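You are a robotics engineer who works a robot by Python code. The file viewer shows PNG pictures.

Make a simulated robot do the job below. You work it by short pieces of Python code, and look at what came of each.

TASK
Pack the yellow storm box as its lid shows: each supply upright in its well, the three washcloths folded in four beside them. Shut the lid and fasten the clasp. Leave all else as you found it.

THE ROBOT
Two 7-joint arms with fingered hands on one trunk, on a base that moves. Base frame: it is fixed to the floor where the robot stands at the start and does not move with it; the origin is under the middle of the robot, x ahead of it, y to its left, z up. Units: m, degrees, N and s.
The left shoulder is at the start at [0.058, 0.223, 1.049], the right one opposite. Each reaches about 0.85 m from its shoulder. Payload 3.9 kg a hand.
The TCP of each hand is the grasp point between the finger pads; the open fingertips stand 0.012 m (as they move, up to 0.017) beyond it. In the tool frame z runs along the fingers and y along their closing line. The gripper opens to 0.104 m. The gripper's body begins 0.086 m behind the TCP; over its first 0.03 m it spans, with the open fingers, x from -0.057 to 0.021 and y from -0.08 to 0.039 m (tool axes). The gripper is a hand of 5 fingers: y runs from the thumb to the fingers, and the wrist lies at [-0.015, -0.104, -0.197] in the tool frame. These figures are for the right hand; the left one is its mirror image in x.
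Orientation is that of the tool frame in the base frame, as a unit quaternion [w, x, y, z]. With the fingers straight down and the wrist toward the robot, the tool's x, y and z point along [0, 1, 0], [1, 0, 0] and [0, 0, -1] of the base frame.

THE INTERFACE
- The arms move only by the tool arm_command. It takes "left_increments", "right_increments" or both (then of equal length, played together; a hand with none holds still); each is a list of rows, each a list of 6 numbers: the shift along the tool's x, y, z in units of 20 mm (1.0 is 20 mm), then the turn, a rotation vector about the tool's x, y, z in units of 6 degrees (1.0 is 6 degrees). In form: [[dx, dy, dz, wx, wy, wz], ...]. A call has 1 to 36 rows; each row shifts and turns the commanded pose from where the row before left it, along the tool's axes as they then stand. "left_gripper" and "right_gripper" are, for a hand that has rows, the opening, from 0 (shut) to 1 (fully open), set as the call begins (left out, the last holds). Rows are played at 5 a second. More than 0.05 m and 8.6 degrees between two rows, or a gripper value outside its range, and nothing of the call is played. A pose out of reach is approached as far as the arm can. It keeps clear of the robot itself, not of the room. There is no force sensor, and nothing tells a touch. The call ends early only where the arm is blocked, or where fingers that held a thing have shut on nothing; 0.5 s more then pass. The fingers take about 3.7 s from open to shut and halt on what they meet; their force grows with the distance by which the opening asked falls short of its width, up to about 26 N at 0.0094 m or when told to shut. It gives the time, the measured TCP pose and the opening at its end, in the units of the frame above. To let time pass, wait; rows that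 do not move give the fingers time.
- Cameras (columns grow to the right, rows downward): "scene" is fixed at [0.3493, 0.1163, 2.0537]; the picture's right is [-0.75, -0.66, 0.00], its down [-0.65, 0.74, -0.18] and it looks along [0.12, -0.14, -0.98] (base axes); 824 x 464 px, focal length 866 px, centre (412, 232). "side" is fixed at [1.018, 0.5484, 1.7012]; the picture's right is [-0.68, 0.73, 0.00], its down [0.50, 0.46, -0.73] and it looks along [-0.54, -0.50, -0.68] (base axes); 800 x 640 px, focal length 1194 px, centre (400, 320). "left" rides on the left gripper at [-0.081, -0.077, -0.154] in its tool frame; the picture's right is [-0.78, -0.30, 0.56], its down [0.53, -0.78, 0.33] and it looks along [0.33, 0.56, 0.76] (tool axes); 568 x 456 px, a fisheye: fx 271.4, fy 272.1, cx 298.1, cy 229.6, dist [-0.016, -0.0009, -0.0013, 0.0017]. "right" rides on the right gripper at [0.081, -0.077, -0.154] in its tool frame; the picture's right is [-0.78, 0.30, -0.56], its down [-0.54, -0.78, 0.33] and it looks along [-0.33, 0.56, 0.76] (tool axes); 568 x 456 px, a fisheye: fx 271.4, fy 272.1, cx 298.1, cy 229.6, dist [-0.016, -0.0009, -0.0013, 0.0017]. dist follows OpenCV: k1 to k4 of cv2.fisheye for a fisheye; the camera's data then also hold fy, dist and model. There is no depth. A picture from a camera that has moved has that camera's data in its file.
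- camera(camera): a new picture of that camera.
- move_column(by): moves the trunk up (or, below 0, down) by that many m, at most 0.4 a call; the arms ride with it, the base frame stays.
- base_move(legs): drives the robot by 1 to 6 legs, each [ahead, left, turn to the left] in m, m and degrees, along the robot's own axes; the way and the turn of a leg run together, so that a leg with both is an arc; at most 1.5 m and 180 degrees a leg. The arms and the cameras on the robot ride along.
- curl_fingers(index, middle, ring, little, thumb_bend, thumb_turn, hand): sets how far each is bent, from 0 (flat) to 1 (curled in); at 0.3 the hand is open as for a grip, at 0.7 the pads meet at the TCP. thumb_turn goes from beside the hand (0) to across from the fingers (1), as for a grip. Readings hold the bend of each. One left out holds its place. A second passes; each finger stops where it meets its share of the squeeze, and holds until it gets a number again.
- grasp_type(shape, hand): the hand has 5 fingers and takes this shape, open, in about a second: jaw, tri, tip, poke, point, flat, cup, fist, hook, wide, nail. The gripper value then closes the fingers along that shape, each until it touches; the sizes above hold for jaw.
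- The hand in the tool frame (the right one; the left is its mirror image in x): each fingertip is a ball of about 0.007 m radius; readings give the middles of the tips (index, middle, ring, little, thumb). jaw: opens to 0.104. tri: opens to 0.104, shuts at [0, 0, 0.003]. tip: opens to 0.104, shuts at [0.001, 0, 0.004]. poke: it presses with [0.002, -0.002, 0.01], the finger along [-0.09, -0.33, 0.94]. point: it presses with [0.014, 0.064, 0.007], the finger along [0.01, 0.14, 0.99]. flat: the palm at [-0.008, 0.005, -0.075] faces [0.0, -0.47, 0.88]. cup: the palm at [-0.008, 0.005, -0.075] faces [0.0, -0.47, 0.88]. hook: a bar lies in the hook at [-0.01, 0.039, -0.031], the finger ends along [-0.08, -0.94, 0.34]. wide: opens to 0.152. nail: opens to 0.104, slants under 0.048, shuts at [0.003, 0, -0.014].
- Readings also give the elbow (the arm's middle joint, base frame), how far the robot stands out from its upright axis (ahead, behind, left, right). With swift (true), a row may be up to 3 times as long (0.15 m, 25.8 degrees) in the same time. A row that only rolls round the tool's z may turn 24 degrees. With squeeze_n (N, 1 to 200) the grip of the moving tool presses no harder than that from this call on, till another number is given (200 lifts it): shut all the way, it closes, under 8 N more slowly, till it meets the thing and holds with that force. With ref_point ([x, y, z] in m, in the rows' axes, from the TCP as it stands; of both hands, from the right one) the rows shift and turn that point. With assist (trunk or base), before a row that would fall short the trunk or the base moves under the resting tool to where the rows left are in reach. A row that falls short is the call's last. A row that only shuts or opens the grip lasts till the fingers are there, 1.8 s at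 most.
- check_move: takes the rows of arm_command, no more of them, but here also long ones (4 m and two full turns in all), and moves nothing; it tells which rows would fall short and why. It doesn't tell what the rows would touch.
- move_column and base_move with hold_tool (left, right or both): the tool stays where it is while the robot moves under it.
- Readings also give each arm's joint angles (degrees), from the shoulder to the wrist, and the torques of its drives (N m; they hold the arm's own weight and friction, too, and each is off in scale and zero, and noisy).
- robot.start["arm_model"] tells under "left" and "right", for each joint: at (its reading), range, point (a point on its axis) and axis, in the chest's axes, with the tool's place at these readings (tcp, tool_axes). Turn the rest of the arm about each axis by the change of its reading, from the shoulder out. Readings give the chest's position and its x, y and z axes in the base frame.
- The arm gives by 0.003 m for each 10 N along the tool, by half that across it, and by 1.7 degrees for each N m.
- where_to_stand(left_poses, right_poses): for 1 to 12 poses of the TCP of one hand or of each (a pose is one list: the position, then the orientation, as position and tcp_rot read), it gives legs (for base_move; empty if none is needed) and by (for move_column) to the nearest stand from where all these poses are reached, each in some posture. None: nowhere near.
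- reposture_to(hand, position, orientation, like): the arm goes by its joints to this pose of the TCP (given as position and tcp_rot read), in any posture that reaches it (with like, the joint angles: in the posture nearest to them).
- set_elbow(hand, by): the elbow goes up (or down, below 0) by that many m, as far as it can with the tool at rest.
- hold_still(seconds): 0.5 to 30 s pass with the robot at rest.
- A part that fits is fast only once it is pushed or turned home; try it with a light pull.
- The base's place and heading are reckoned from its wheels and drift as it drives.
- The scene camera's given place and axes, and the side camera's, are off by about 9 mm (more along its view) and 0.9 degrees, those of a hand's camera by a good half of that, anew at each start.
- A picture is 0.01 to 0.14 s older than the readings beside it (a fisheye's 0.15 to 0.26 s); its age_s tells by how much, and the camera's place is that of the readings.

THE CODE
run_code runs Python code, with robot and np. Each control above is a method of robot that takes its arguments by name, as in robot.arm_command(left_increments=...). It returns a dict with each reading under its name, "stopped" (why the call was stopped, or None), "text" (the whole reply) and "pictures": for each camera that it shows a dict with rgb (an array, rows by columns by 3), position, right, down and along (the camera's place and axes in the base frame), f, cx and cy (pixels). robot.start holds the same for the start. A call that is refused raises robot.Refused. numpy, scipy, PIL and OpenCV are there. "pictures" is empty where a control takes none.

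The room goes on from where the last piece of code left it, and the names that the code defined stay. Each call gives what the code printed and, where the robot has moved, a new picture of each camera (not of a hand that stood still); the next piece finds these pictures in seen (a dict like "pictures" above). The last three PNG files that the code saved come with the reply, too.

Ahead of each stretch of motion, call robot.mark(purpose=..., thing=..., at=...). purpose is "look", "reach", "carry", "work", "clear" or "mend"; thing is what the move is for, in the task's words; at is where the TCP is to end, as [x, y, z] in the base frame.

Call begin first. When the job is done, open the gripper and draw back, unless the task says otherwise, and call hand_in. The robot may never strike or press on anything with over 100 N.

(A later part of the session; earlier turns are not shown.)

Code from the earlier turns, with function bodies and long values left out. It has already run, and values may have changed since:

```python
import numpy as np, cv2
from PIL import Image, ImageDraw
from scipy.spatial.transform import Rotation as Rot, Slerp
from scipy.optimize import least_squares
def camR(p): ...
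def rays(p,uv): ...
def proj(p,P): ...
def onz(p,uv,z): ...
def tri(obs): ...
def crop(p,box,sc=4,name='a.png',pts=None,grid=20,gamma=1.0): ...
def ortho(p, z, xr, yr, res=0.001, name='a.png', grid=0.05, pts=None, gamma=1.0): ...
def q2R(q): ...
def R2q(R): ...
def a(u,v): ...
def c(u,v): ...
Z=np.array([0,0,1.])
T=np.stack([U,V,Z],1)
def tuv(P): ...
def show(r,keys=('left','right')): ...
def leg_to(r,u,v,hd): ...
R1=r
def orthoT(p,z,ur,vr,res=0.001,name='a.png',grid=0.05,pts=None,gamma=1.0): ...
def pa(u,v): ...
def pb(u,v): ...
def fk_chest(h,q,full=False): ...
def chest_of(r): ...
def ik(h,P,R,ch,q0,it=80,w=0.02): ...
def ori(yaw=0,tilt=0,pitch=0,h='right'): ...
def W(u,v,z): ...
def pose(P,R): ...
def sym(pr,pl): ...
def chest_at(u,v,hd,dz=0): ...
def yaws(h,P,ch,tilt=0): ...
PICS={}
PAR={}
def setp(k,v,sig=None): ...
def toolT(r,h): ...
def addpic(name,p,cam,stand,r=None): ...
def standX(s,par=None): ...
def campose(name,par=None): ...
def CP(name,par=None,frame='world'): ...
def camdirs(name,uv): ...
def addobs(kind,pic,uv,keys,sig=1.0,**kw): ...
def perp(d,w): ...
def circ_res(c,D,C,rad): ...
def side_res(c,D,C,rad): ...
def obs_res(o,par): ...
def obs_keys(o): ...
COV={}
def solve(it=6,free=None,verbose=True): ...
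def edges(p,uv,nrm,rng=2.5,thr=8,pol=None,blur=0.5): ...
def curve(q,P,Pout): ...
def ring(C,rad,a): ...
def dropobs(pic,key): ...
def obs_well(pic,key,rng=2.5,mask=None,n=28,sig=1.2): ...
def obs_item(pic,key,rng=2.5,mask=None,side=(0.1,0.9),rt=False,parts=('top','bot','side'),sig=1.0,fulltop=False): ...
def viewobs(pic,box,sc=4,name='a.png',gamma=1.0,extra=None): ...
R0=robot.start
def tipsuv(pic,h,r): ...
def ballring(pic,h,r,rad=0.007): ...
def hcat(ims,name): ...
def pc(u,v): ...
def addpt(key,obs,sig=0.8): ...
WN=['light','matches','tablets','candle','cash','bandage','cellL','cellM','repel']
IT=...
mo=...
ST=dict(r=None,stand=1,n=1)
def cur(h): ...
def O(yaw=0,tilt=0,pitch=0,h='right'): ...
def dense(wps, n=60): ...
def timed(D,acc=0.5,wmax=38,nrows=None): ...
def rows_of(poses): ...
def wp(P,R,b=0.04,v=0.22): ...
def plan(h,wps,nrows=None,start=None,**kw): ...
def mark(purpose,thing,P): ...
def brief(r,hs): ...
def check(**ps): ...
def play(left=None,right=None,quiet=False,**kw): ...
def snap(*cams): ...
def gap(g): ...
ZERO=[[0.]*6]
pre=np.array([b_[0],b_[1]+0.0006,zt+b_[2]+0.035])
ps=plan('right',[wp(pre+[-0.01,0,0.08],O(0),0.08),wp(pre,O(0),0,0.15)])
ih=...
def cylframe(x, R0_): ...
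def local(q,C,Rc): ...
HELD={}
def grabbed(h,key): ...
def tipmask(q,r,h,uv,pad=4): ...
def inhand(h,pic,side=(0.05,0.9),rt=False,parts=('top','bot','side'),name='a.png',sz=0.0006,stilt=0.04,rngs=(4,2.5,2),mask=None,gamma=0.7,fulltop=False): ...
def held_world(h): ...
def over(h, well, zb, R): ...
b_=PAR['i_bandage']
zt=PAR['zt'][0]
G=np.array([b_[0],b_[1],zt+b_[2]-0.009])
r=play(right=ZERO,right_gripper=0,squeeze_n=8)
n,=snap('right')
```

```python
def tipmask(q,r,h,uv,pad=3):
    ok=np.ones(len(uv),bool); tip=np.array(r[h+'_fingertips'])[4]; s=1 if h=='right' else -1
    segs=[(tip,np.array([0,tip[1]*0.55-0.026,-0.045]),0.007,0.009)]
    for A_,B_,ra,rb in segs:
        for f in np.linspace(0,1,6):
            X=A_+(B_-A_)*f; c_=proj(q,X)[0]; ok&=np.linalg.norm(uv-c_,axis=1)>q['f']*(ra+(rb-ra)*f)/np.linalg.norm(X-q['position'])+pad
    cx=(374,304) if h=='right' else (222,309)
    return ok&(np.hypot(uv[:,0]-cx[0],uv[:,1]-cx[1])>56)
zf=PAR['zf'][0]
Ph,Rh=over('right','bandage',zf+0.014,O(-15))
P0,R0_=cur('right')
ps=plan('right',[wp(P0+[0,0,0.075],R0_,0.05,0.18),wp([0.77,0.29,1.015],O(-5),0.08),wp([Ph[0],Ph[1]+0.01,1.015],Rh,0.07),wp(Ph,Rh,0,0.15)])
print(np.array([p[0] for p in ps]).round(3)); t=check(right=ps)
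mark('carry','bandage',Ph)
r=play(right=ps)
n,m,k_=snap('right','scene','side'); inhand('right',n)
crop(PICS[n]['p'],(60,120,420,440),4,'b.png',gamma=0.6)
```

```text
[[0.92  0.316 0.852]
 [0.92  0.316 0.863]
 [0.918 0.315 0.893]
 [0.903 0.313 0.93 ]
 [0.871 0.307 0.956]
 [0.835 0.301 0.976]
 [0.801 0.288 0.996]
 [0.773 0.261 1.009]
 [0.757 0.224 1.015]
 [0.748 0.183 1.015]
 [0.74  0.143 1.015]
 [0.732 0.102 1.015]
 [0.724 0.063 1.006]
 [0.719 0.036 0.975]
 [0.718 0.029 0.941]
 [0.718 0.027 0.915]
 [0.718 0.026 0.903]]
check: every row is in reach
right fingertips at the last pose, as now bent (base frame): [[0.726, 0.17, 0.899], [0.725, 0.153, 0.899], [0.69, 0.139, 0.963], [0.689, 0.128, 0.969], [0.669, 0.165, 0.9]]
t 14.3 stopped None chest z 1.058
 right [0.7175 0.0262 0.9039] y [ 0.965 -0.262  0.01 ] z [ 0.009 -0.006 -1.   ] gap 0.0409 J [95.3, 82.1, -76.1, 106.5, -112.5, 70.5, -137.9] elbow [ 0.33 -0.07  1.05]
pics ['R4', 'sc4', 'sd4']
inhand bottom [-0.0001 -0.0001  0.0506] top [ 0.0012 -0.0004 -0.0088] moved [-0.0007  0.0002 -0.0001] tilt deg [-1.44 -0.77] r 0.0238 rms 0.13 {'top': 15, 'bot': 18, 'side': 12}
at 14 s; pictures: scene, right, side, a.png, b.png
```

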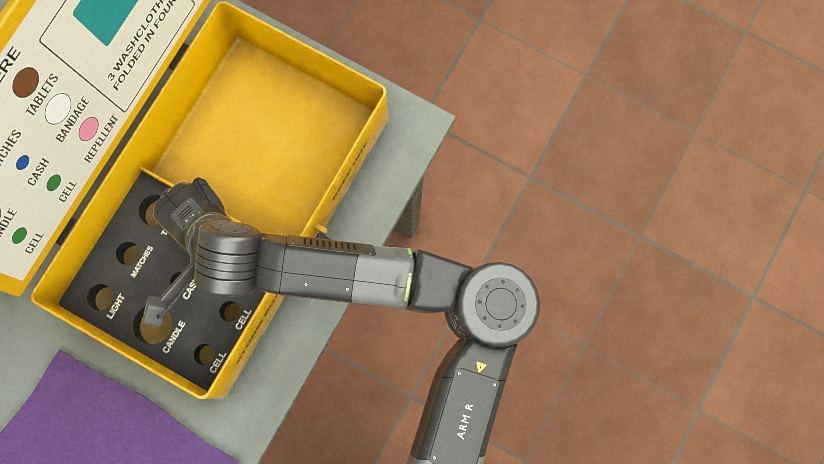

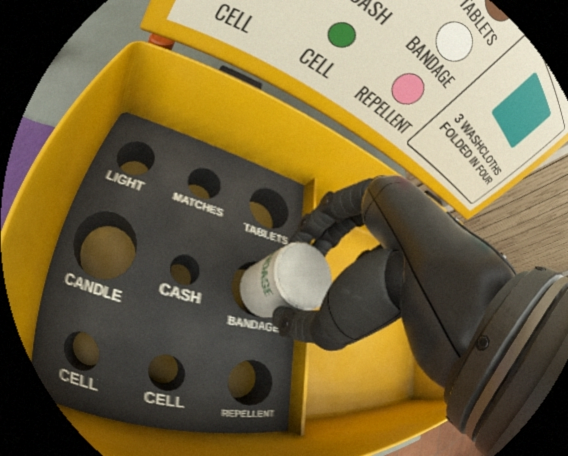

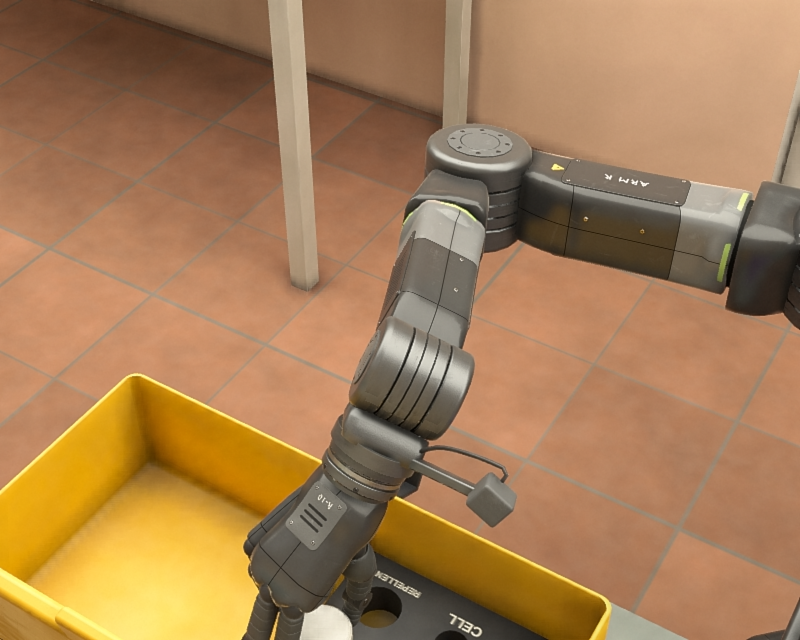

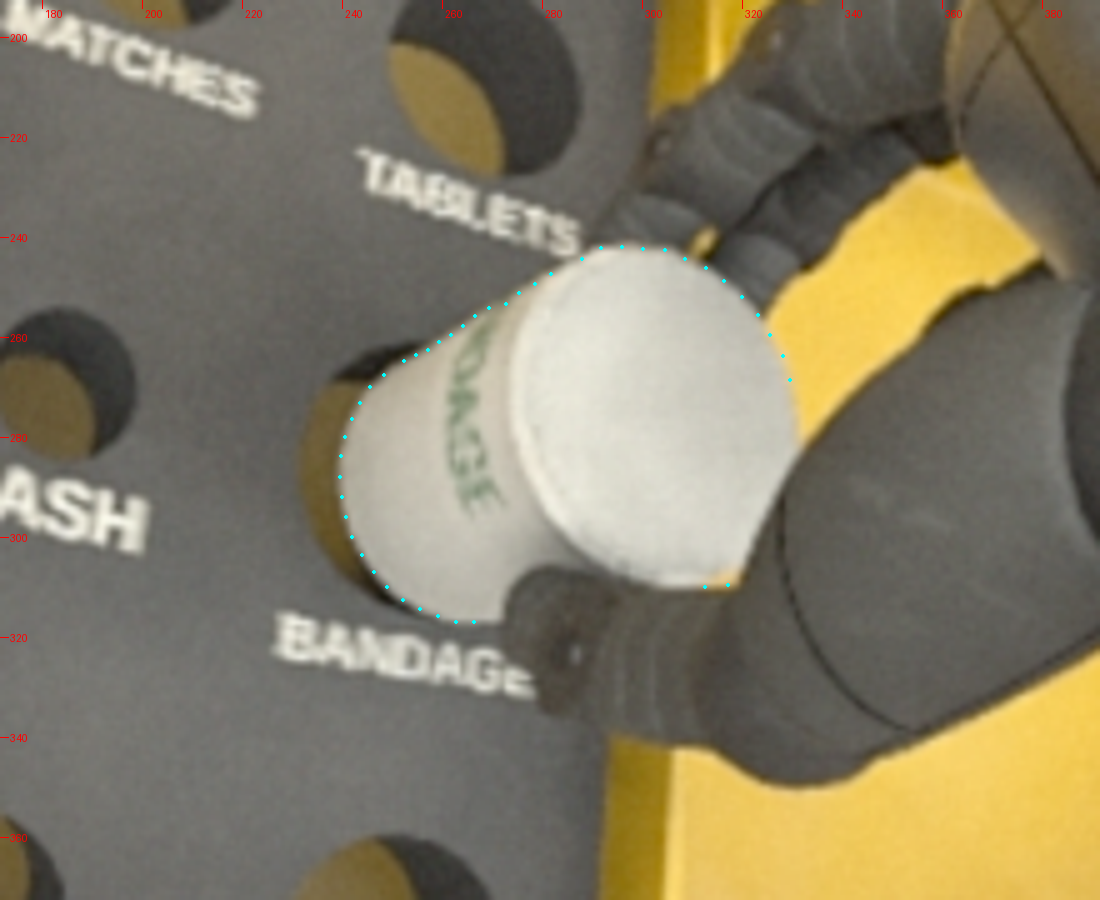

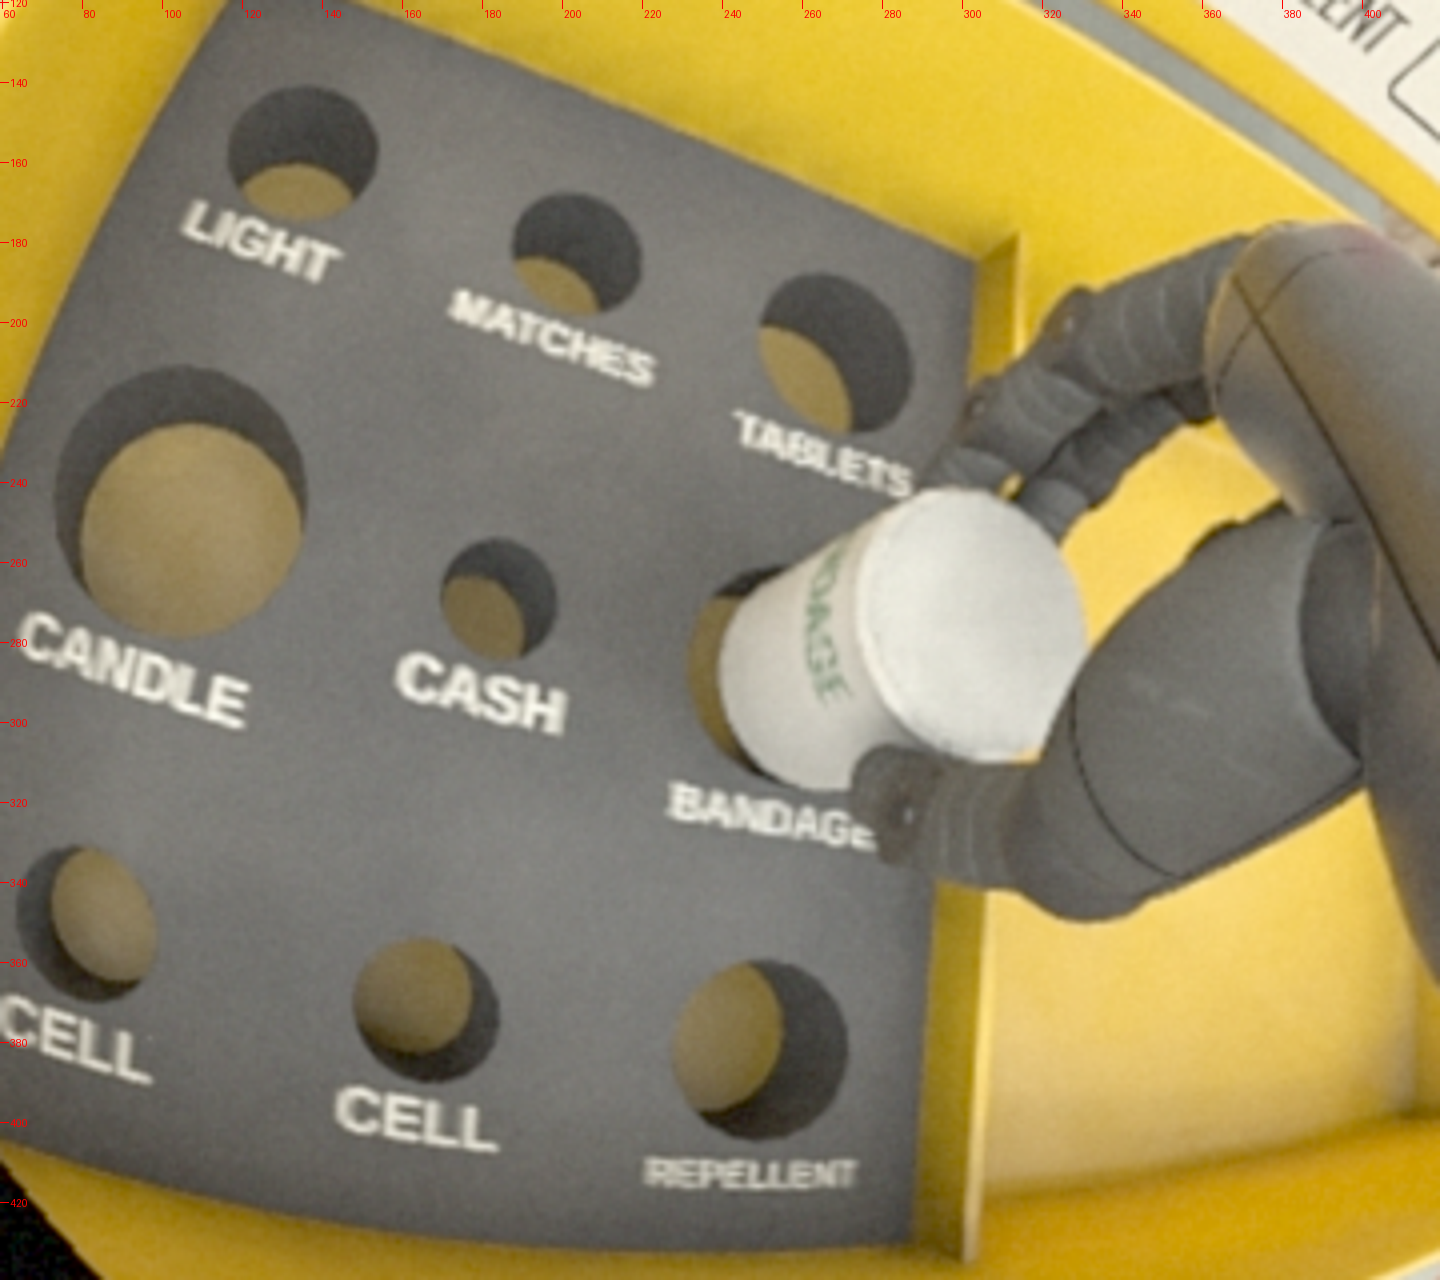

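```python
def blob(pic,key,rad,pol=None):
    q=CP(pic); uv=proj(q,PAR[key][:3])[0]; p=PICS[pic]['p']
    for rng in (5,3):
        a_=np.linspace(0,2*np.pi,24,endpoint=False); n_=np.stack([np.cos(a_),np.sin(a_)],1)
        e,ok=edges(p,uv+rad*n_,n_,rng); el=cv2.fitEllipse(e[ok].astype(np.float32)); uv=np.array(el[0])
    return uv
for rep in range(2):
    for k in WN:
        obs_well('R4','w_'+k,rng=3 if rep==0 else 2,sig=1.0,mask=(lambda uv,P:uv[:,0]<241) if k=='bandage' else None,n=60 if k=='bandage' else 28)
    if rep==0:
        for k,rad in (('dgM',13.5),('dpink',16),('dwhite',19)): addobs('pt','R4',blob('R4',k,rad),[k],0.8)
    solve(3)
for k in PAR:
    if k[:2] in('w_','zt','zf','ca','st') or k=='pic_R4': print(k,PAR[k],COV[k])
q=CP('R4')
def p4(u,v): return (60+u/4-.5,120+v/4-.5)
for k,uv in (('candle',p4(195,423)),('light',p4(298,163)),('tablets',p4(830,362)),('repel',p4(783,1025))):
    w=PAR['w_'+k]; zs=np.arange(0.79,0.83,0.0002); e=[abs(np.hypot(*(onz(q,uv,z)[:2]-w[:2]))-w[2]) for z in zs]; print(k,'floor',zs[np.argmin(e)])
print('foam edges',onz(q,[p4(975,262),p4(912,1243),p4(300,1235),p4(10,430),p4(130,170),p4(600,95)],PAR['zf'][0]))
print('held',held_world('right'),'pic corr',PAR['pic_R4'])
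viewobs('R4',(60,120,420,440),4,'b.png',gamma=0.6)
```

```text
rms px 0.341560970535178 n 1489.986730246621
rms px 0.3016639443247997 n 1546.7393523455817
cam_left [ 0.0013 -0.0014 -0.006  -0.0102  0.0036  0.0051] [0.0007 0.0009 0.001  0.0028 0.002  0.0019]
cam_right [ 0.0007  0.002   0.0009  0.0016 -0.0023 -0.0012] [0.0007 0.0007 0.0011 0.0018 0.0019 0.0016]
cam_scene [-0.0083  0.0103 -0.0014 -0.0018  0.005  -0.0063] [0.0046 0.0048 0.0033 0.0037 0.0037 0.0026]
cam_side [ 0.0017  0.0008 -0.0065 -0.0037 -0.0076 -0.0033] [0.005  0.0049 0.0034 0.0047 0.0049 0.004 ]
stand_0 [0.0056 0.0022 0.0029] [0.0012 0.001  0.0026]
stand_1 [-0. -0. -0.] [0. 0. 0.]
zt [0.8011] [0.0015]
zf [0.8398] [0.0012]
w_light [0.802  0.1691 0.0184] [0.001  0.0009 0.0002]
w_matches [0.8034 0.098  0.0164] [0.001  0.0009 0.0002]
w_tablets [0.8049 0.027  0.0223] [0.001  0.001  0.0002]
w_candle [0.7178 0.1644 0.0274] [0.0008 0.0009 0.0002]
w_cash [0.7191 0.0944 0.0126] [0.0009 0.0009 0.0001]
w_bandage [0.7205 0.0274 0.0247] [0.0009 0.001  0.0002]
w_cellL [0.6335 0.1627 0.0145] [0.0008 0.0009 0.0002]
w_cellM [0.6349 0.0945 0.0145] [0.0008 0.001  0.0001]
w_repel [0.6363 0.0235 0.0204] [0.0009 0.0011 0.0001]
pic_R4 [-0.0004 -0.0001 -0.0004  0.0002  0.0008  0.    ] [0.0004 0.0005 0.0004 0.0011 0.0011 0.0011]
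candle floor 0.8075999999999981
light floor 0.8067999999999982
tablets floor 0.8055999999999983
repel floor 0.8065999999999982
foam edges [[ 0.8517 -0.0115  0.8398]
 [ 0.5901 -0.0178  0.8398]
 [ 0.5835  0.1156  0.8398]
 [ 0.7178  0.2051  0.8398]
 [ 0.7813  0.2058  0.8398]
 [ 0.8508  0.1063  0.8398]]
held (array([0.7178, 0.0258, 0.8533]), array([-0.008 ,  0.0286,  0.9996])) pic corr [-0.0004 -0.0001 -0.0004  0.0002  0.0008  0.    ]
at 14 s; pictures: b.png
```

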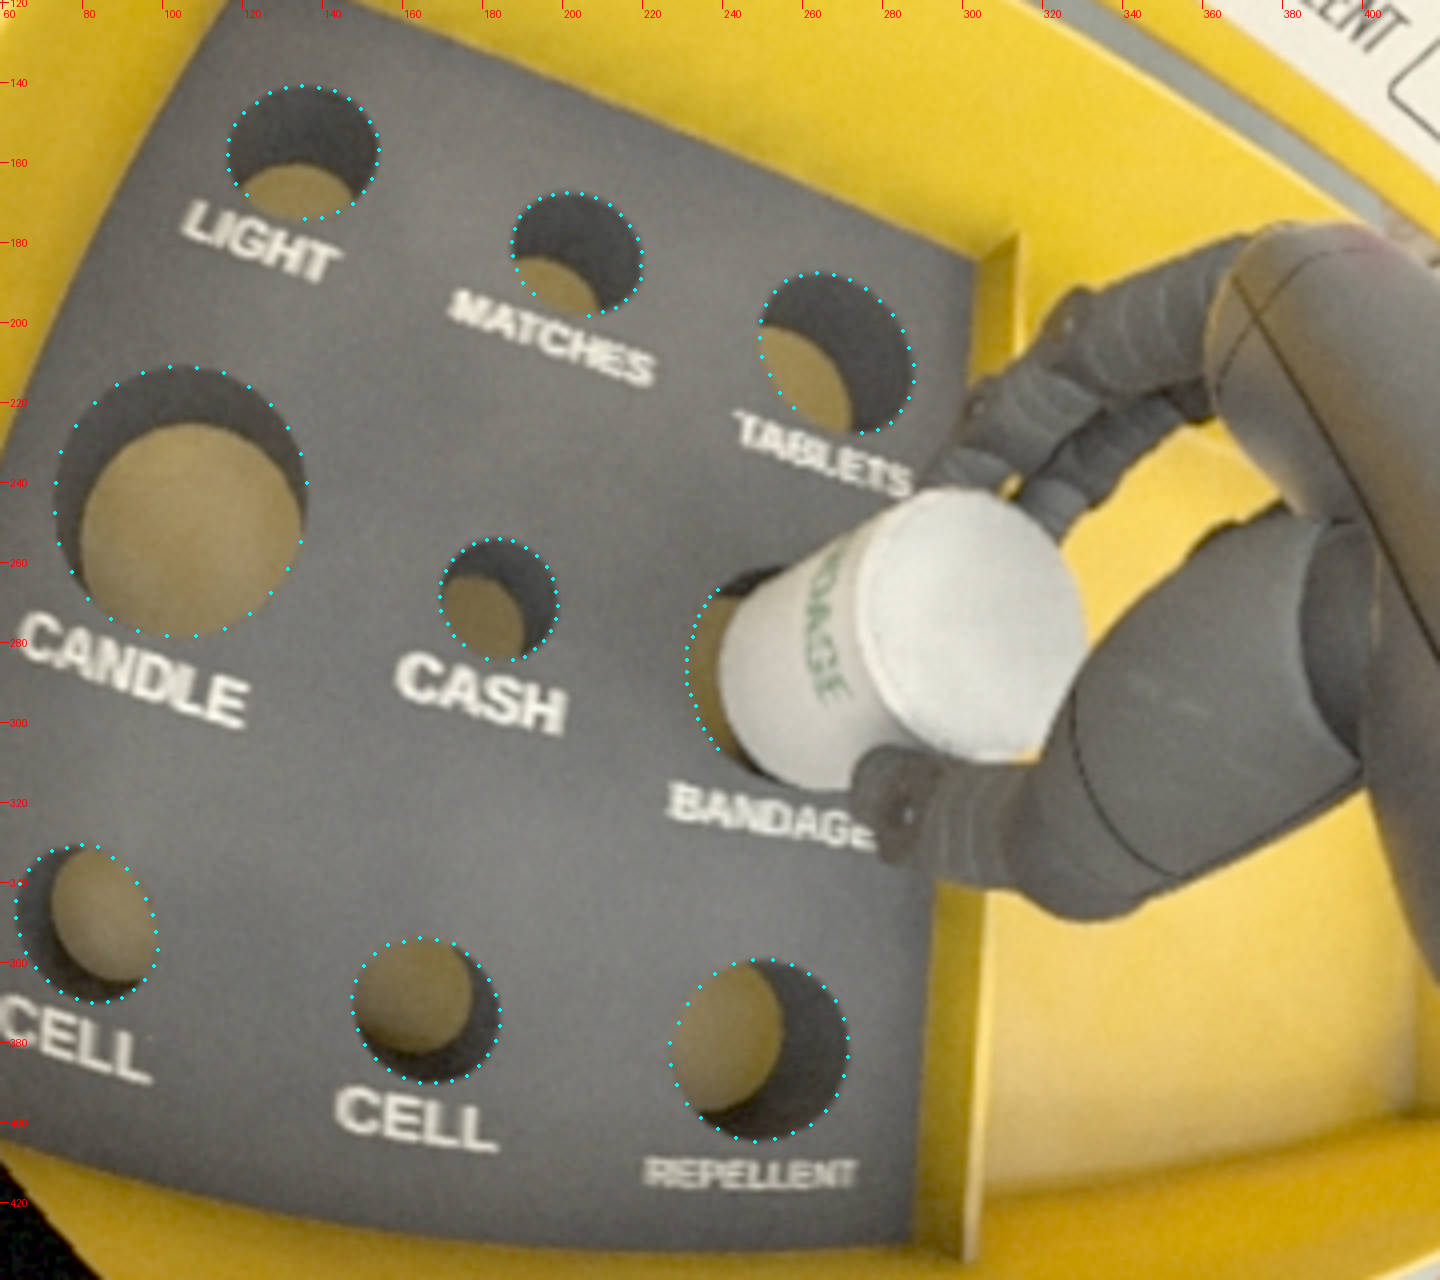

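```python
ZFLOOR=0.8066
def grabbed(h,key,pose=None):
    w=PAR['i_'+key]; P,R=pose or cur(h)
    HELD[h]=dict(key=key,C=R.T@(np.array([w[0],w[1],PAR['zt'][0]])-P),R=R.T.copy(),h=w[2],r=w[3],rt=w[4],pose=(P,R)); HELD[h]['C0']=HELD[h]['C'].copy(); HELD[h]['R0']=R.T.copy()
grabbed('right','bandage',PICS['R3']['tool']); inhand('right','R4',stilt=0.01,name=None)
def true_tool(pic):
    e=PICS[pic]; n=PAR['pic_'+pic]; P,R=e['tool']; dR=Rot.from_rotvec(n[3:]).as_matrix()
    P=e['c']+n[:3]+dR@(P-e['c']); R=dR@R; Rz,t=standX(e['stand']); return Rz@P+t,Rz@R
def insert_plan(h,pic,well,zb,v=0.06):
    P,R=true_tool(pic); C=P+R@HELD[h]['C']
    P1_,R1_=over(h,well,PAR['zf'][0]+0.006,R); P2_,_=over(h,well,zb,R)
    print('bottom now',C,'well',PAR['w_'+well],'turn deg %.2f'%np.degrees(Rot.from_matrix(R.T@R1_).magnitude()),'TCP end',P2_)
    return plan(h,[wp(P1_,R1_,0.002,0.03),wp(P2_,R1_,0,v)],start=(P,R)),P2_
ps,Pe=insert_plan('right','R4','bandage',ZFLOOR+0.0015)
print(np.array([p[0] for p in ps]))
mark('carry','bandage',Pe)
r=play(right=ps)
n,=snap('right'); inhand('right',n,parts=('top','side'),side=(0.6,0.95),sz=0.005,stilt=0.01)
```

```text
inhand bottom [ 0.0002 -0.0001  0.0505] top [ 0.0011  0.0002 -0.0088] moved [-0.0006 -0.0004 -0.    ] tilt deg [-1.07 -0.2 ] r 0.0235 rms 0.15 {'top': 14, 'bot': 18, 'side': 12}
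bottom now [0.7173 0.0259 0.8529] well [0.7205 0.0274 0.0247] turn deg 1.12 TCP end [0.7202 0.0265 0.8586]
[[0.717  0.0261 0.9035]
 [0.7191 0.0264 0.8987]
 [0.7202 0.0265 0.8894]
 [0.7202 0.0265 0.8784]
 [0.7202 0.0265 0.8675]
 [0.7202 0.0265 0.8586]]
t 15.7 stopped None chest z 1.058
 right [0.7212 0.027  0.859 ] y [ 0.965 -0.261  0.008] z [ 0.011  0.012 -1.   ] gap 0.0409 J [90.1, 82.4, -78.6, 106.3, -115.5, 63.2, -135.1] elbow [ 0.33 -0.07  1.04]
pics ['R5']
inhand bottom [ 0.0014 -0.0005  0.0495] top [ 0.0013  0.     -0.0099] moved [ 0.0006 -0.0008 -0.001 ] tilt deg [-0.17  0.04] r 0.0233 rms 0.19 {'top': 15, 'side': 13}
at 16 s; pictures: scene, right, side, a.png
```

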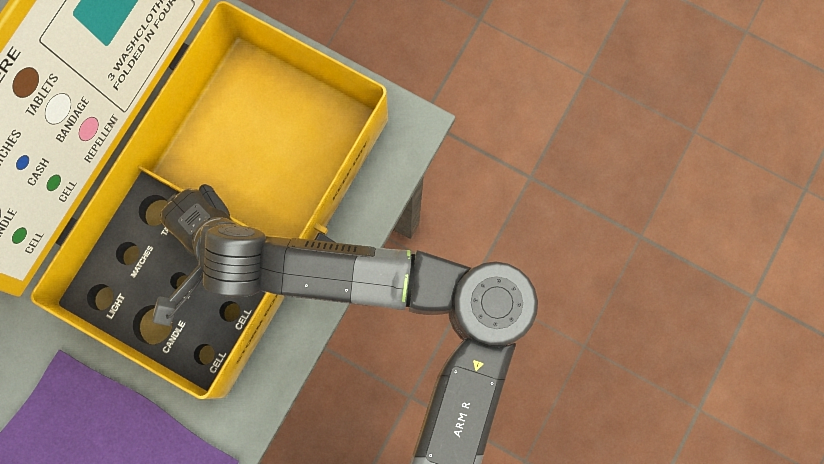

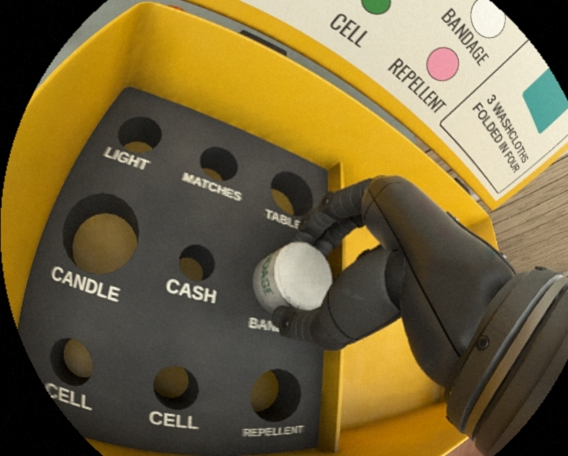

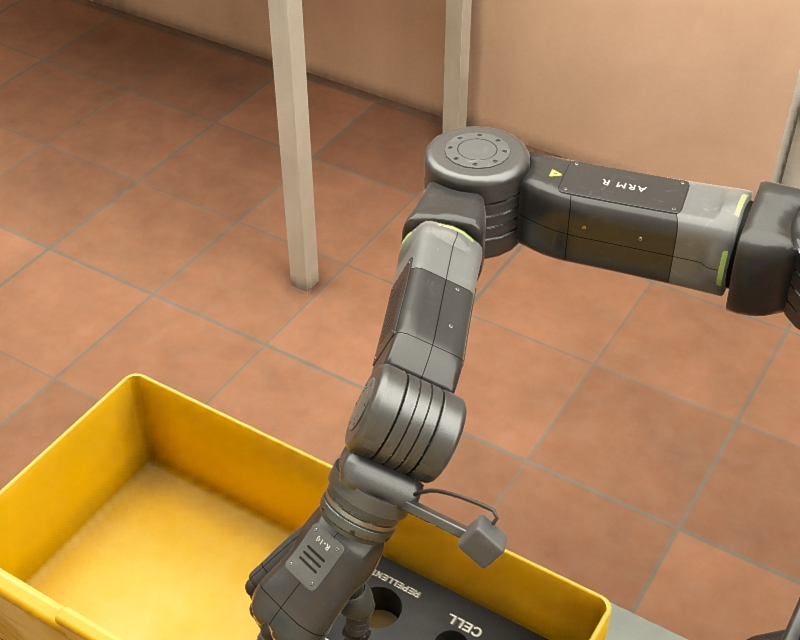

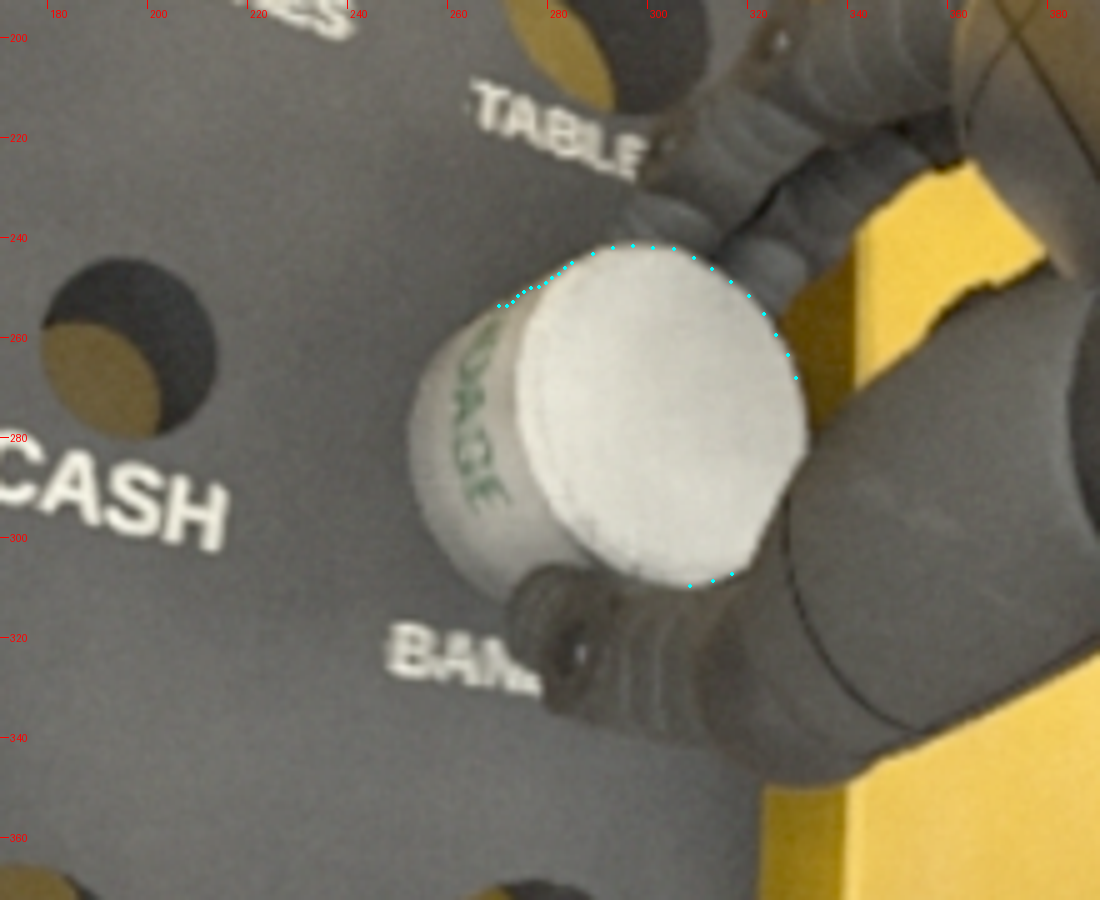

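```python
def intool(pic,h,r,stand):
    q=CP(pic); P,R=toolT(r,h); Rz,t=standX(stand); return local(q,Rz@P+t,Rz@R)
qs0=intool('sd0','right',R0,0); qc0=intool('sc0','right',R0,0); qr=CP('R0',frame='tool')
qs4=intool('sd4','right',PICS['R4']['r'],1); qc4=intool('sc4','right',PICS['R4']['r'],1)
for k,o in {'PIP':[(qs0,(149,170)),(qr,(331,196))],'DIP':[(qs0,(144,196)),(qr,(320,205))],'thumbIP':[(qs0,(233,138)),(qr,(278,345))],
  'camera':[(qs4,(491,500)),(qc4,(153,310))],'plate':[(qs0,(166,47)),(qc0,(502,42)),(qs4,(313,517))],
  'thumb mid':[(qs0,(210,95)),(qr,(355,300))],'idx MCP':[(qs0,(151,121)),(qr,(372,202))],'wrist6':[(qs4,(411,378)),(qc4,(227,258))],'flange':[(qs4,(365,465)),(qs0,(207,10)),(qc0,(540,62))]}.items(): print(k,*tri(o))
def onx(q,uv,x):
    d=rays(q,uv)[0]; return q['position']+d*(x-q['position'][0])/d[0]
for k,uv,x in (('PIP 41',(327,200.5),0.020),('DIP 41',(304,221),0.017),('thIP 41',(286.5,323),0.008),('PIP68',(330.5,193),0.020),('DIP68',(311,209),0.017),('thIP68',(283,336.5),0.008)): print(k,onx(qr,uv,x))
```

```text
PIP [ 0.0169  0.0439 -0.0385] [0.0001 0.0001]
DIP [ 0.0125  0.0522 -0.0147] [0.0021 0.0021]
thumbIP [ 0.0098 -0.053  -0.02  ] [0.0013 0.0013]
camera [ 0.0843 -0.0844 -0.1749] [0.0005 0.0005]
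plate [-0.013  -0.0108 -0.1235] [0.0025 0.0014 0.0022]
thumb mid [ 0.0115 -0.0335 -0.0751] [0.0005 0.0005]
idx MCP [ 0.0079  0.0264 -0.0731] [0.0023 0.0023]
wrist6 [-0.0162 -0.1049 -0.1999] [0.0003 0.0003]
flange [-0.0144 -0.0589 -0.1396] [0.0028 0.0035 0.003 ]
PIP 41 [ 0.02    0.0358 -0.0411]
DIP 41 [ 0.017   0.0344 -0.0125]
thIP 41 [ 0.008  -0.0384 -0.0199]
PIP68 [ 0.02    0.0417 -0.0424]
DIP68 [ 0.017   0.0438 -0.0165]
thIP68 [ 0.008  -0.0468 -0.0213]
at 16 s; pictures: none, as the robot has not moved
```

```python
cm=r'''
def hand_spheres(h,g,shape='tri'):
    ty=g/2+0.007; d=ty-0.026; s=1 if h=='right' else -1
    ch=[[(0.011,0.026,-0.075,.0095),(0.011,0.036+.33*d,-0.041,.0095),(0.010,0.0345+.57*d,-0.014,.008),(0.009,ty,0.004,.007)],
        [(-0.009,0.030,-0.070,.0095),(-0.009,0.048+.4*d,-0.036,.0095),(-0.009,0.040+.75*d,-0.010,.008),(-0.0085,ty,0.004,.007)],
        [(0.003,-0.030,-0.095,.019),(0.003,-0.036-.25*d,-0.058,.015),(0,-0.037-.55*d,-0.02,.009),(0,-ty-.002,0.003,.0075)],
        [(-0.015,-0.06,-0.14,.038),(-0.015,-0.104,-0.197,.052)],[(0.02,-0.08,-0.165,.008),(0.084,-0.084,-0.175,.008)],[(0.084,-0.083,-0.168,.027),(0.084,-0.084,-0.175,.027)]]
    if shape=='jaw':
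        ch+=[[(-0.028,0.028,-0.073,.0095),(-0.028,0.044+.4*d,-0.04,.0095),(-0.028,0.038+.7*d,-0.014,.008),(-0.028,ty,0,.007)],[(-0.048,0.018,-0.083,.0095),(-0.046,0.036+.4*d,-0.052,.009),(-0.043,ty,-0.016,.007)]]
    else:
        ch+=[[(-0.028,0.028,-0.073,.0095),(-0.027,0.02,-0.031,.0095),(-0.026,-0.004,-0.036,.008),(-0.025,-0.007,-0.058,.007)],[(-0.048,0.018,-0.083,.0095),(-0.043,0.014,-0.044,.009),(-0.037,-0.008,-0.045,.008)]]
    for x in (0.005,-0.017,-0.039): ch.append([(x,0.021 if x>-0.03 else 0.012,-0.088,.018),(x,-0.05,-0.133,.022)])
    out=[]
    for c_ in ch:
        c_=np.array(c_)
        for A_,B_ in zip(c_[:-1],c_[1:]):
            out+=[A_+(B_-A_)*f for f in np.linspace(0,1,6)]
    out=np.array(out); out[:,0]*=s; return out
BR=Rot.from_euler('z',1.17,degrees=True).as_matrix(); BO=np.array([0.7215,-0.0315,0])   # box frame: origin at the middle
def tobox(P): return (P-BO)@BR
def frombox(P): return np.array(P)@BR.T+BO
def sdbox(P,c,hs):
    q=np.abs(P-np.array(c))-np.array(hs); return np.linalg.norm(np.maximum(q,0),axis=1)+np.minimum(q.max(1),0)
ITEMS_AT={}
LID=dict(ang=101.8)
HINGE=np.array([0.140,0,0.927])
def env(P,skip=()):
    B=tobox(P); D={}
    D['front']=sdbox(B,(-0.1345,0,0.863),(0.002,0.24,0.062)); D['back']=sdbox(B,(0.1345,0,0.863),(0.002,0.24,0.062))
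    D['leftw']=sdbox(B,(0,0.2385,0.863),(0.136,0.002,0.062)); D['rightw']=sdbox(B,(0,-0.2385,0.863),(0.136,0.002,0.062))
    D['foam']=sdbox(B,(0,0.127,0.82),(0.133,0.11,0.02)); D['div']=sdbox(B,(0,0.015,0.83),(0.133,0.002,0.029)); D['floor']=sdbox(B,(0,0,0.8),(0.136,0.24,0.0066))
    a=np.radians(LID['ang']); e1=np.array([-np.cos(a),0,np.sin(a)]); e2=np.array([np.sin(a),0,np.cos(a)]); Q=B-HINGE
    D['lid']=sdbox(np.stack([Q@e1,Q[:,1],Q@e2],1),(0.14,0,0.006),(0.14,0.243,0.007))
    D['clasp']=sdbox(B,(-0.18,0,0.868),(0.042,0.035,0.012))
    D['table']=sdbox(P,(0.875,0.32,0.78),(0.375,0.655,0.021)); D['wall']=1.28-P[:,0]
    for k,(u,v,z0,z1,rad) in ITEMS_AT.items():
        q=np.stack([np.hypot(P[:,0]-u,P[:,1]-v)-rad,np.abs(P[:,2]-(z0+z1)/2)-(z1-z0)/2],1); D[k]=np.linalg.norm(np.maximum(q,0),axis=1)+np.minimum(q.max(1),0)
    return {k:v for k,v in D.items() if k not in skip}
def clear(h,P,R,g,skip=(),shape='tri',held=False,n=2):
    S_=hand_spheres(h,g,shape)
    if held:
        H_=HELD[h]; a=np.linspace(0,2*np.pi,8,endpoint=False)
        X=np.vstack([H_['C']+(ring([0,0,z],H_['r'],a))@H_['R'].T for z in (0,H_['h']/2)]); S_=np.vstack([S_,np.c_[X,np.zeros(len(X))]])
    D=env(P+S_[:,:3]@R.T,skip); m=sorted((float((v-S_[:,3]).min()),k) for k,v in D.items())
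    return [(round(a*1000,1),k) for a,k in m[:n]]
def pathclear(h,ps,g,skip=(),**kw):
    res={}
    for i,((P0,R0_),(P1_,R1_)) in enumerate(zip(ps[:-1],ps[1:])):
        for f in (0.33,0.67,1):
            for d,k in clear(h,P0+(P1_-P0)*f,R0_@Rot.from_rotvec(Rot.from_matrix(R0_.T@R1_).as_rotvec()*f).as_matrix(),g,skip,n=4,**kw):
                if k not in res or d<res[k][0]: res[k]=(d,i+1)
    print('clear mm (row):',sorted([(v[0],k,v[1]) for k,v in res.items()])[:6])
def put(key,well=None):
    w=PAR['i_'+('cell' if key=='cell2' and 'i_cell2' not in PAR else key)]; rad=max(w[3],w[4]) if key=='light' else w[3]
    if well: c_=PAR['w_'+well]; ITEMS_AT[key]=(c_[0],c_[1],ZFLOOR,ZFLOOR+w[2],rad)
    else: ITEMS_AT[key]=(w[0],w[1],PAR['zt'][0],PAR['zt'][0]+w[2],rad)
'''
open('cm.py','w').write(cm); exec(cm)
for k in IT: put(k)
put('bandage','bandage')
print('box check', tobox(np.array([[0.8508,0.1063,0],[0.7178,0.2051,0],[0.5901,-0.0178,0],PAR['rimFR'],PAR['rimBL'],PAR['papBL'],PAR['papTL'],PAR['lidTL']])))
def circles(q,S_):
    out=[]
    for X in S_:
        d=X[:3]-q['position']; d/=np.linalg.norm(d); a_=np.cross(d,[0.1,0.2,1.]); a_/=np.linalg.norm(a_); b_=np.cross(d,a_)
        t=np.linspace(0,2*np.pi,24,endpoint=False); out.append(proj(q,X[:3]+X[3]*(np.cos(t)[:,None]*a_+np.sin(t)[:,None]*b_)))
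    return out
def outline(q,rgb,S_,box,sc):
    im=np.array(crop(rgb,box,sc,None,gamma=0.6)); m=np.zeros(im.shape[:2],np.uint8)
    for c_ in circles(q,S_): cv2.fillConvexPoly(m,((c_-box[:2]+.5)*sc).astype(np.int32),255)
    im[cv2.morphologyEx(m,cv2.MORPH_GRADIENT,np.ones((2,2)))>0]=(0,255,255); return Image.fromarray(im)
S_=hand_spheres('right',0.041)
hcat([outline(qs4,PICS['sd4']['p']['rgb'],S_,(220,320,540,640),2.5),outline(CP('R4',frame='tool'),PICS['R4']['p']['rgb'],S_[np.linalg.norm(S_[:,:3]-[.081,-.077,-.154],axis=1)>0.08],(240,150,480,400),3.2)],'a.png')
# options, with every other supply already in its well
save=dict(ITEMS_AT)
for k,w_ in (('bandage','bandage'),('repel','repel'),('tablets','tablets'),('candle','candle'),('light','light'),('matches','matches'),('cash','cash'),('cell','cellM'),('cell2','cellL')): put(k,w_)
for k,w_,h,g in (('tablets','tablets','right',0.040),('repel','repel','right',0.046),('repel','repel','left',0.046),('cell','cellM','left',0.034),('cell2','cellL','left',0.034),('cell2','cellL','right',0.034),('cash','cash','left',0.03),('candle','candle','left',0.058),('light','light','left',0.052),('matches','matches','left',0.038)):
    it=ITEMS_AT[k]; P=np.array([it[0],it[1],it[3]-0.006+0.003])
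    print(k,h,[(y,)+clear(h,P,O(y,0,0,h),g,skip=(k,'foam'))[0] for y in range(-135,61,15)])
ITEMS_AT.clear(); ITEMS_AT.update(save)
```

```text
box check [[ 0.1321  0.1351  0.    ]
 [ 0.0011  0.2366  0.    ]
 [-0.1311  0.0164  0.    ]
 [-0.1319 -0.2357  0.9244]
 [ 0.1298  0.2376  0.9263]
 [ 0.1436  0.2204  0.9463]
 [ 0.191   0.2202  1.1799]
 [ 0.2019  0.2402  1.1986]]
tablets right [(-135, -32.1, 'lid'), (-120, -10.1, 'lid'), (-105, -17.8, 'lid'), (-90, -33.7, 'lid'), (-75, -10.2, 'lid'), (-60, 10.7, 'div'), (-45, 5.4, 'back'), (-30, 1.7, 'back'), (-15, -5.5, 'back'), (0, -9.7, 'back'), (15, -10.7, 'back'), (30, -8.3, 'back'), (45, -2.7, 'back'), (60, -5.3, 'back')]
repel right [(-135, -3.0, 'front'), (-120, -3.0, 'front'), (-105, -3.9, 'front'), (-90, -2.5, 'front'), (-75, 1.8, 'front'), (-60, 5.2, 'front'), (-45, 9.0, 'front'), (-30, 4.6, 'front'), (-15, 0.3, 'front'), (0, -1.6, 'front'), (15, -1.0, 'front'), (30, 2.1, 'front'), (45, 7.5, 'front'), (60, 14.9, 'front')]
repel left [(-135, 4.5, 'front'), (-120, 10.3, 'front'), (-105, 16.6, 'div'), (-90, 16.9, 'div'), (-75, 16.5, 'div'), (-60, 16.2, 'front'), (-45, 8.5, 'front'), (-30, 2.8, 'front'), (-15, -0.7, 'front'), (0, -1.7, 'front'), (15, -0.2, 'front'), (30, 3.8, 'front'), (45, 9.8, 'front'), (60, 5.6, 'front')]
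cell left [(-135, 5.8, 'front'), (-120, 2.7, 'repel'), (-105, -4.6, 'repel'), (-90, -3.3, 'repel'), (-75, 5.6, 'repel'), (-60, 7.7, 'repel'), (-45, 6.6, 'front'), (-30, 1.5, 'front'), (-15, -1.5, 'front'), (0, -2.1, 'front'), (15, -0.3, 'front'), (30, 3.8, 'front'), (45, 9.1, 'front'), (60, 4.7, 'front')]
cell2 left [(-135, -1.3, 'leftw'), (-120, -6.4, 'leftw'), (-105, -9.4, 'leftw'), (-90, -10.0, 'leftw'), (-75, -8.2, 'leftw'), (-60, -4.1, 'leftw'), (-45, 1.2, 'leftw'), (-30, -3.2, 'leftw'), (-15, -8.4, 'leftw'), (0, -10.9, 'leftw'), (15, -10.5, 'leftw'), (30, -9.5, 'leftw'), (45, -10.5, 'leftw'), (60, -11.0, 'leftw')]
cell2 right [(-135, -5.7, 'front'), (-120, -8.7, 'front'), (-105, -9.6, 'front'), (-90, -9.9, 'leftw'), (-75, -9.6, 'leftw'), (-60, -7.0, 'leftw'), (-45, -2.1, 'leftw'), (-30, 4.2, 'leftw'), (-15, 0.2, 'front'), (0, -1.9, 'front'), (15, -1.7, 'front'), (30, 0.9, 'front'), (45, -1.3, 'leftw'), (60, -4.9, 'leftw')]
cash left [(-135, 12.8, 'bandage'), (-120, 7.3, 'bandage'), (-105, 5.3, 'bandage'), (-90, 6.6, 'bandage'), (-75, 9.5, 'bandage'), (-60, 10.0, 'bandage'), (-45, 13.3, 'bandage'), (-30, 18.7, 'bandage'), (-15, 20.3, 'matches'), (0, 21.0, 'matches'), (15, 26.8, 'matches'), (30, 21.5, 'candle'), (45, 15.0, 'candle'), (60, 10.1, 'candle')]
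candle left [(-135, -3.3, 'leftw'), (-120, -9.0, 'leftw'), (-105, -12.3, 'leftw'), (-90, -13.0, 'leftw'), (-75, -11.1, 'leftw'), (-60, -6.7, 'leftw'), (-45, -0.2, 'leftw'), (-30, -3.3, 'leftw'), (-15, -7.5, 'leftw'), (0, -10.8, 'leftw'), (15, -10.5, 'leftw'), (30, -9.5, 'leftw'), (45, -11.5, 'leftw'), (60, -10.6, 'leftw')]
light left [(-135, -33.8, 'lid'), (-120, -9.6, 'lid'), (-105, -7.8, 'leftw'), (-90, -9.3, 'leftw'), (-75, -8.2, 'leftw'), (-60, -4.9, 'leftw'), (-45, 0.6, 'leftw'), (-30, -4.0, 'back'), (-15, -6.1, 'back'), (0, -5.6, 'back'), (15, -2.7, 'back'), (30, -0.6, 'leftw'), (45, -8.2, 'leftw'), (60, -9.1, 'leftw')]
matches left [(-135, -51.8, 'lid'), (-120, -33.4, 'lid'), (-105, -10.6, 'lid'), (-90, -3.7, 'back'), (-75, -6.1, 'back'), (-60, -5.4, 'back'), (-45, -1.7, 'back'), (-30, -7.2, 'back'), (-15, -10.1, 'back'), (0, -9.7, 'back'), (15, -6.0, 'back'), (30, 0.8, 'back'), (45, 4.9, 'back'), (60, -1.0, 'light')]
at 16 s; pictures: a.png
```

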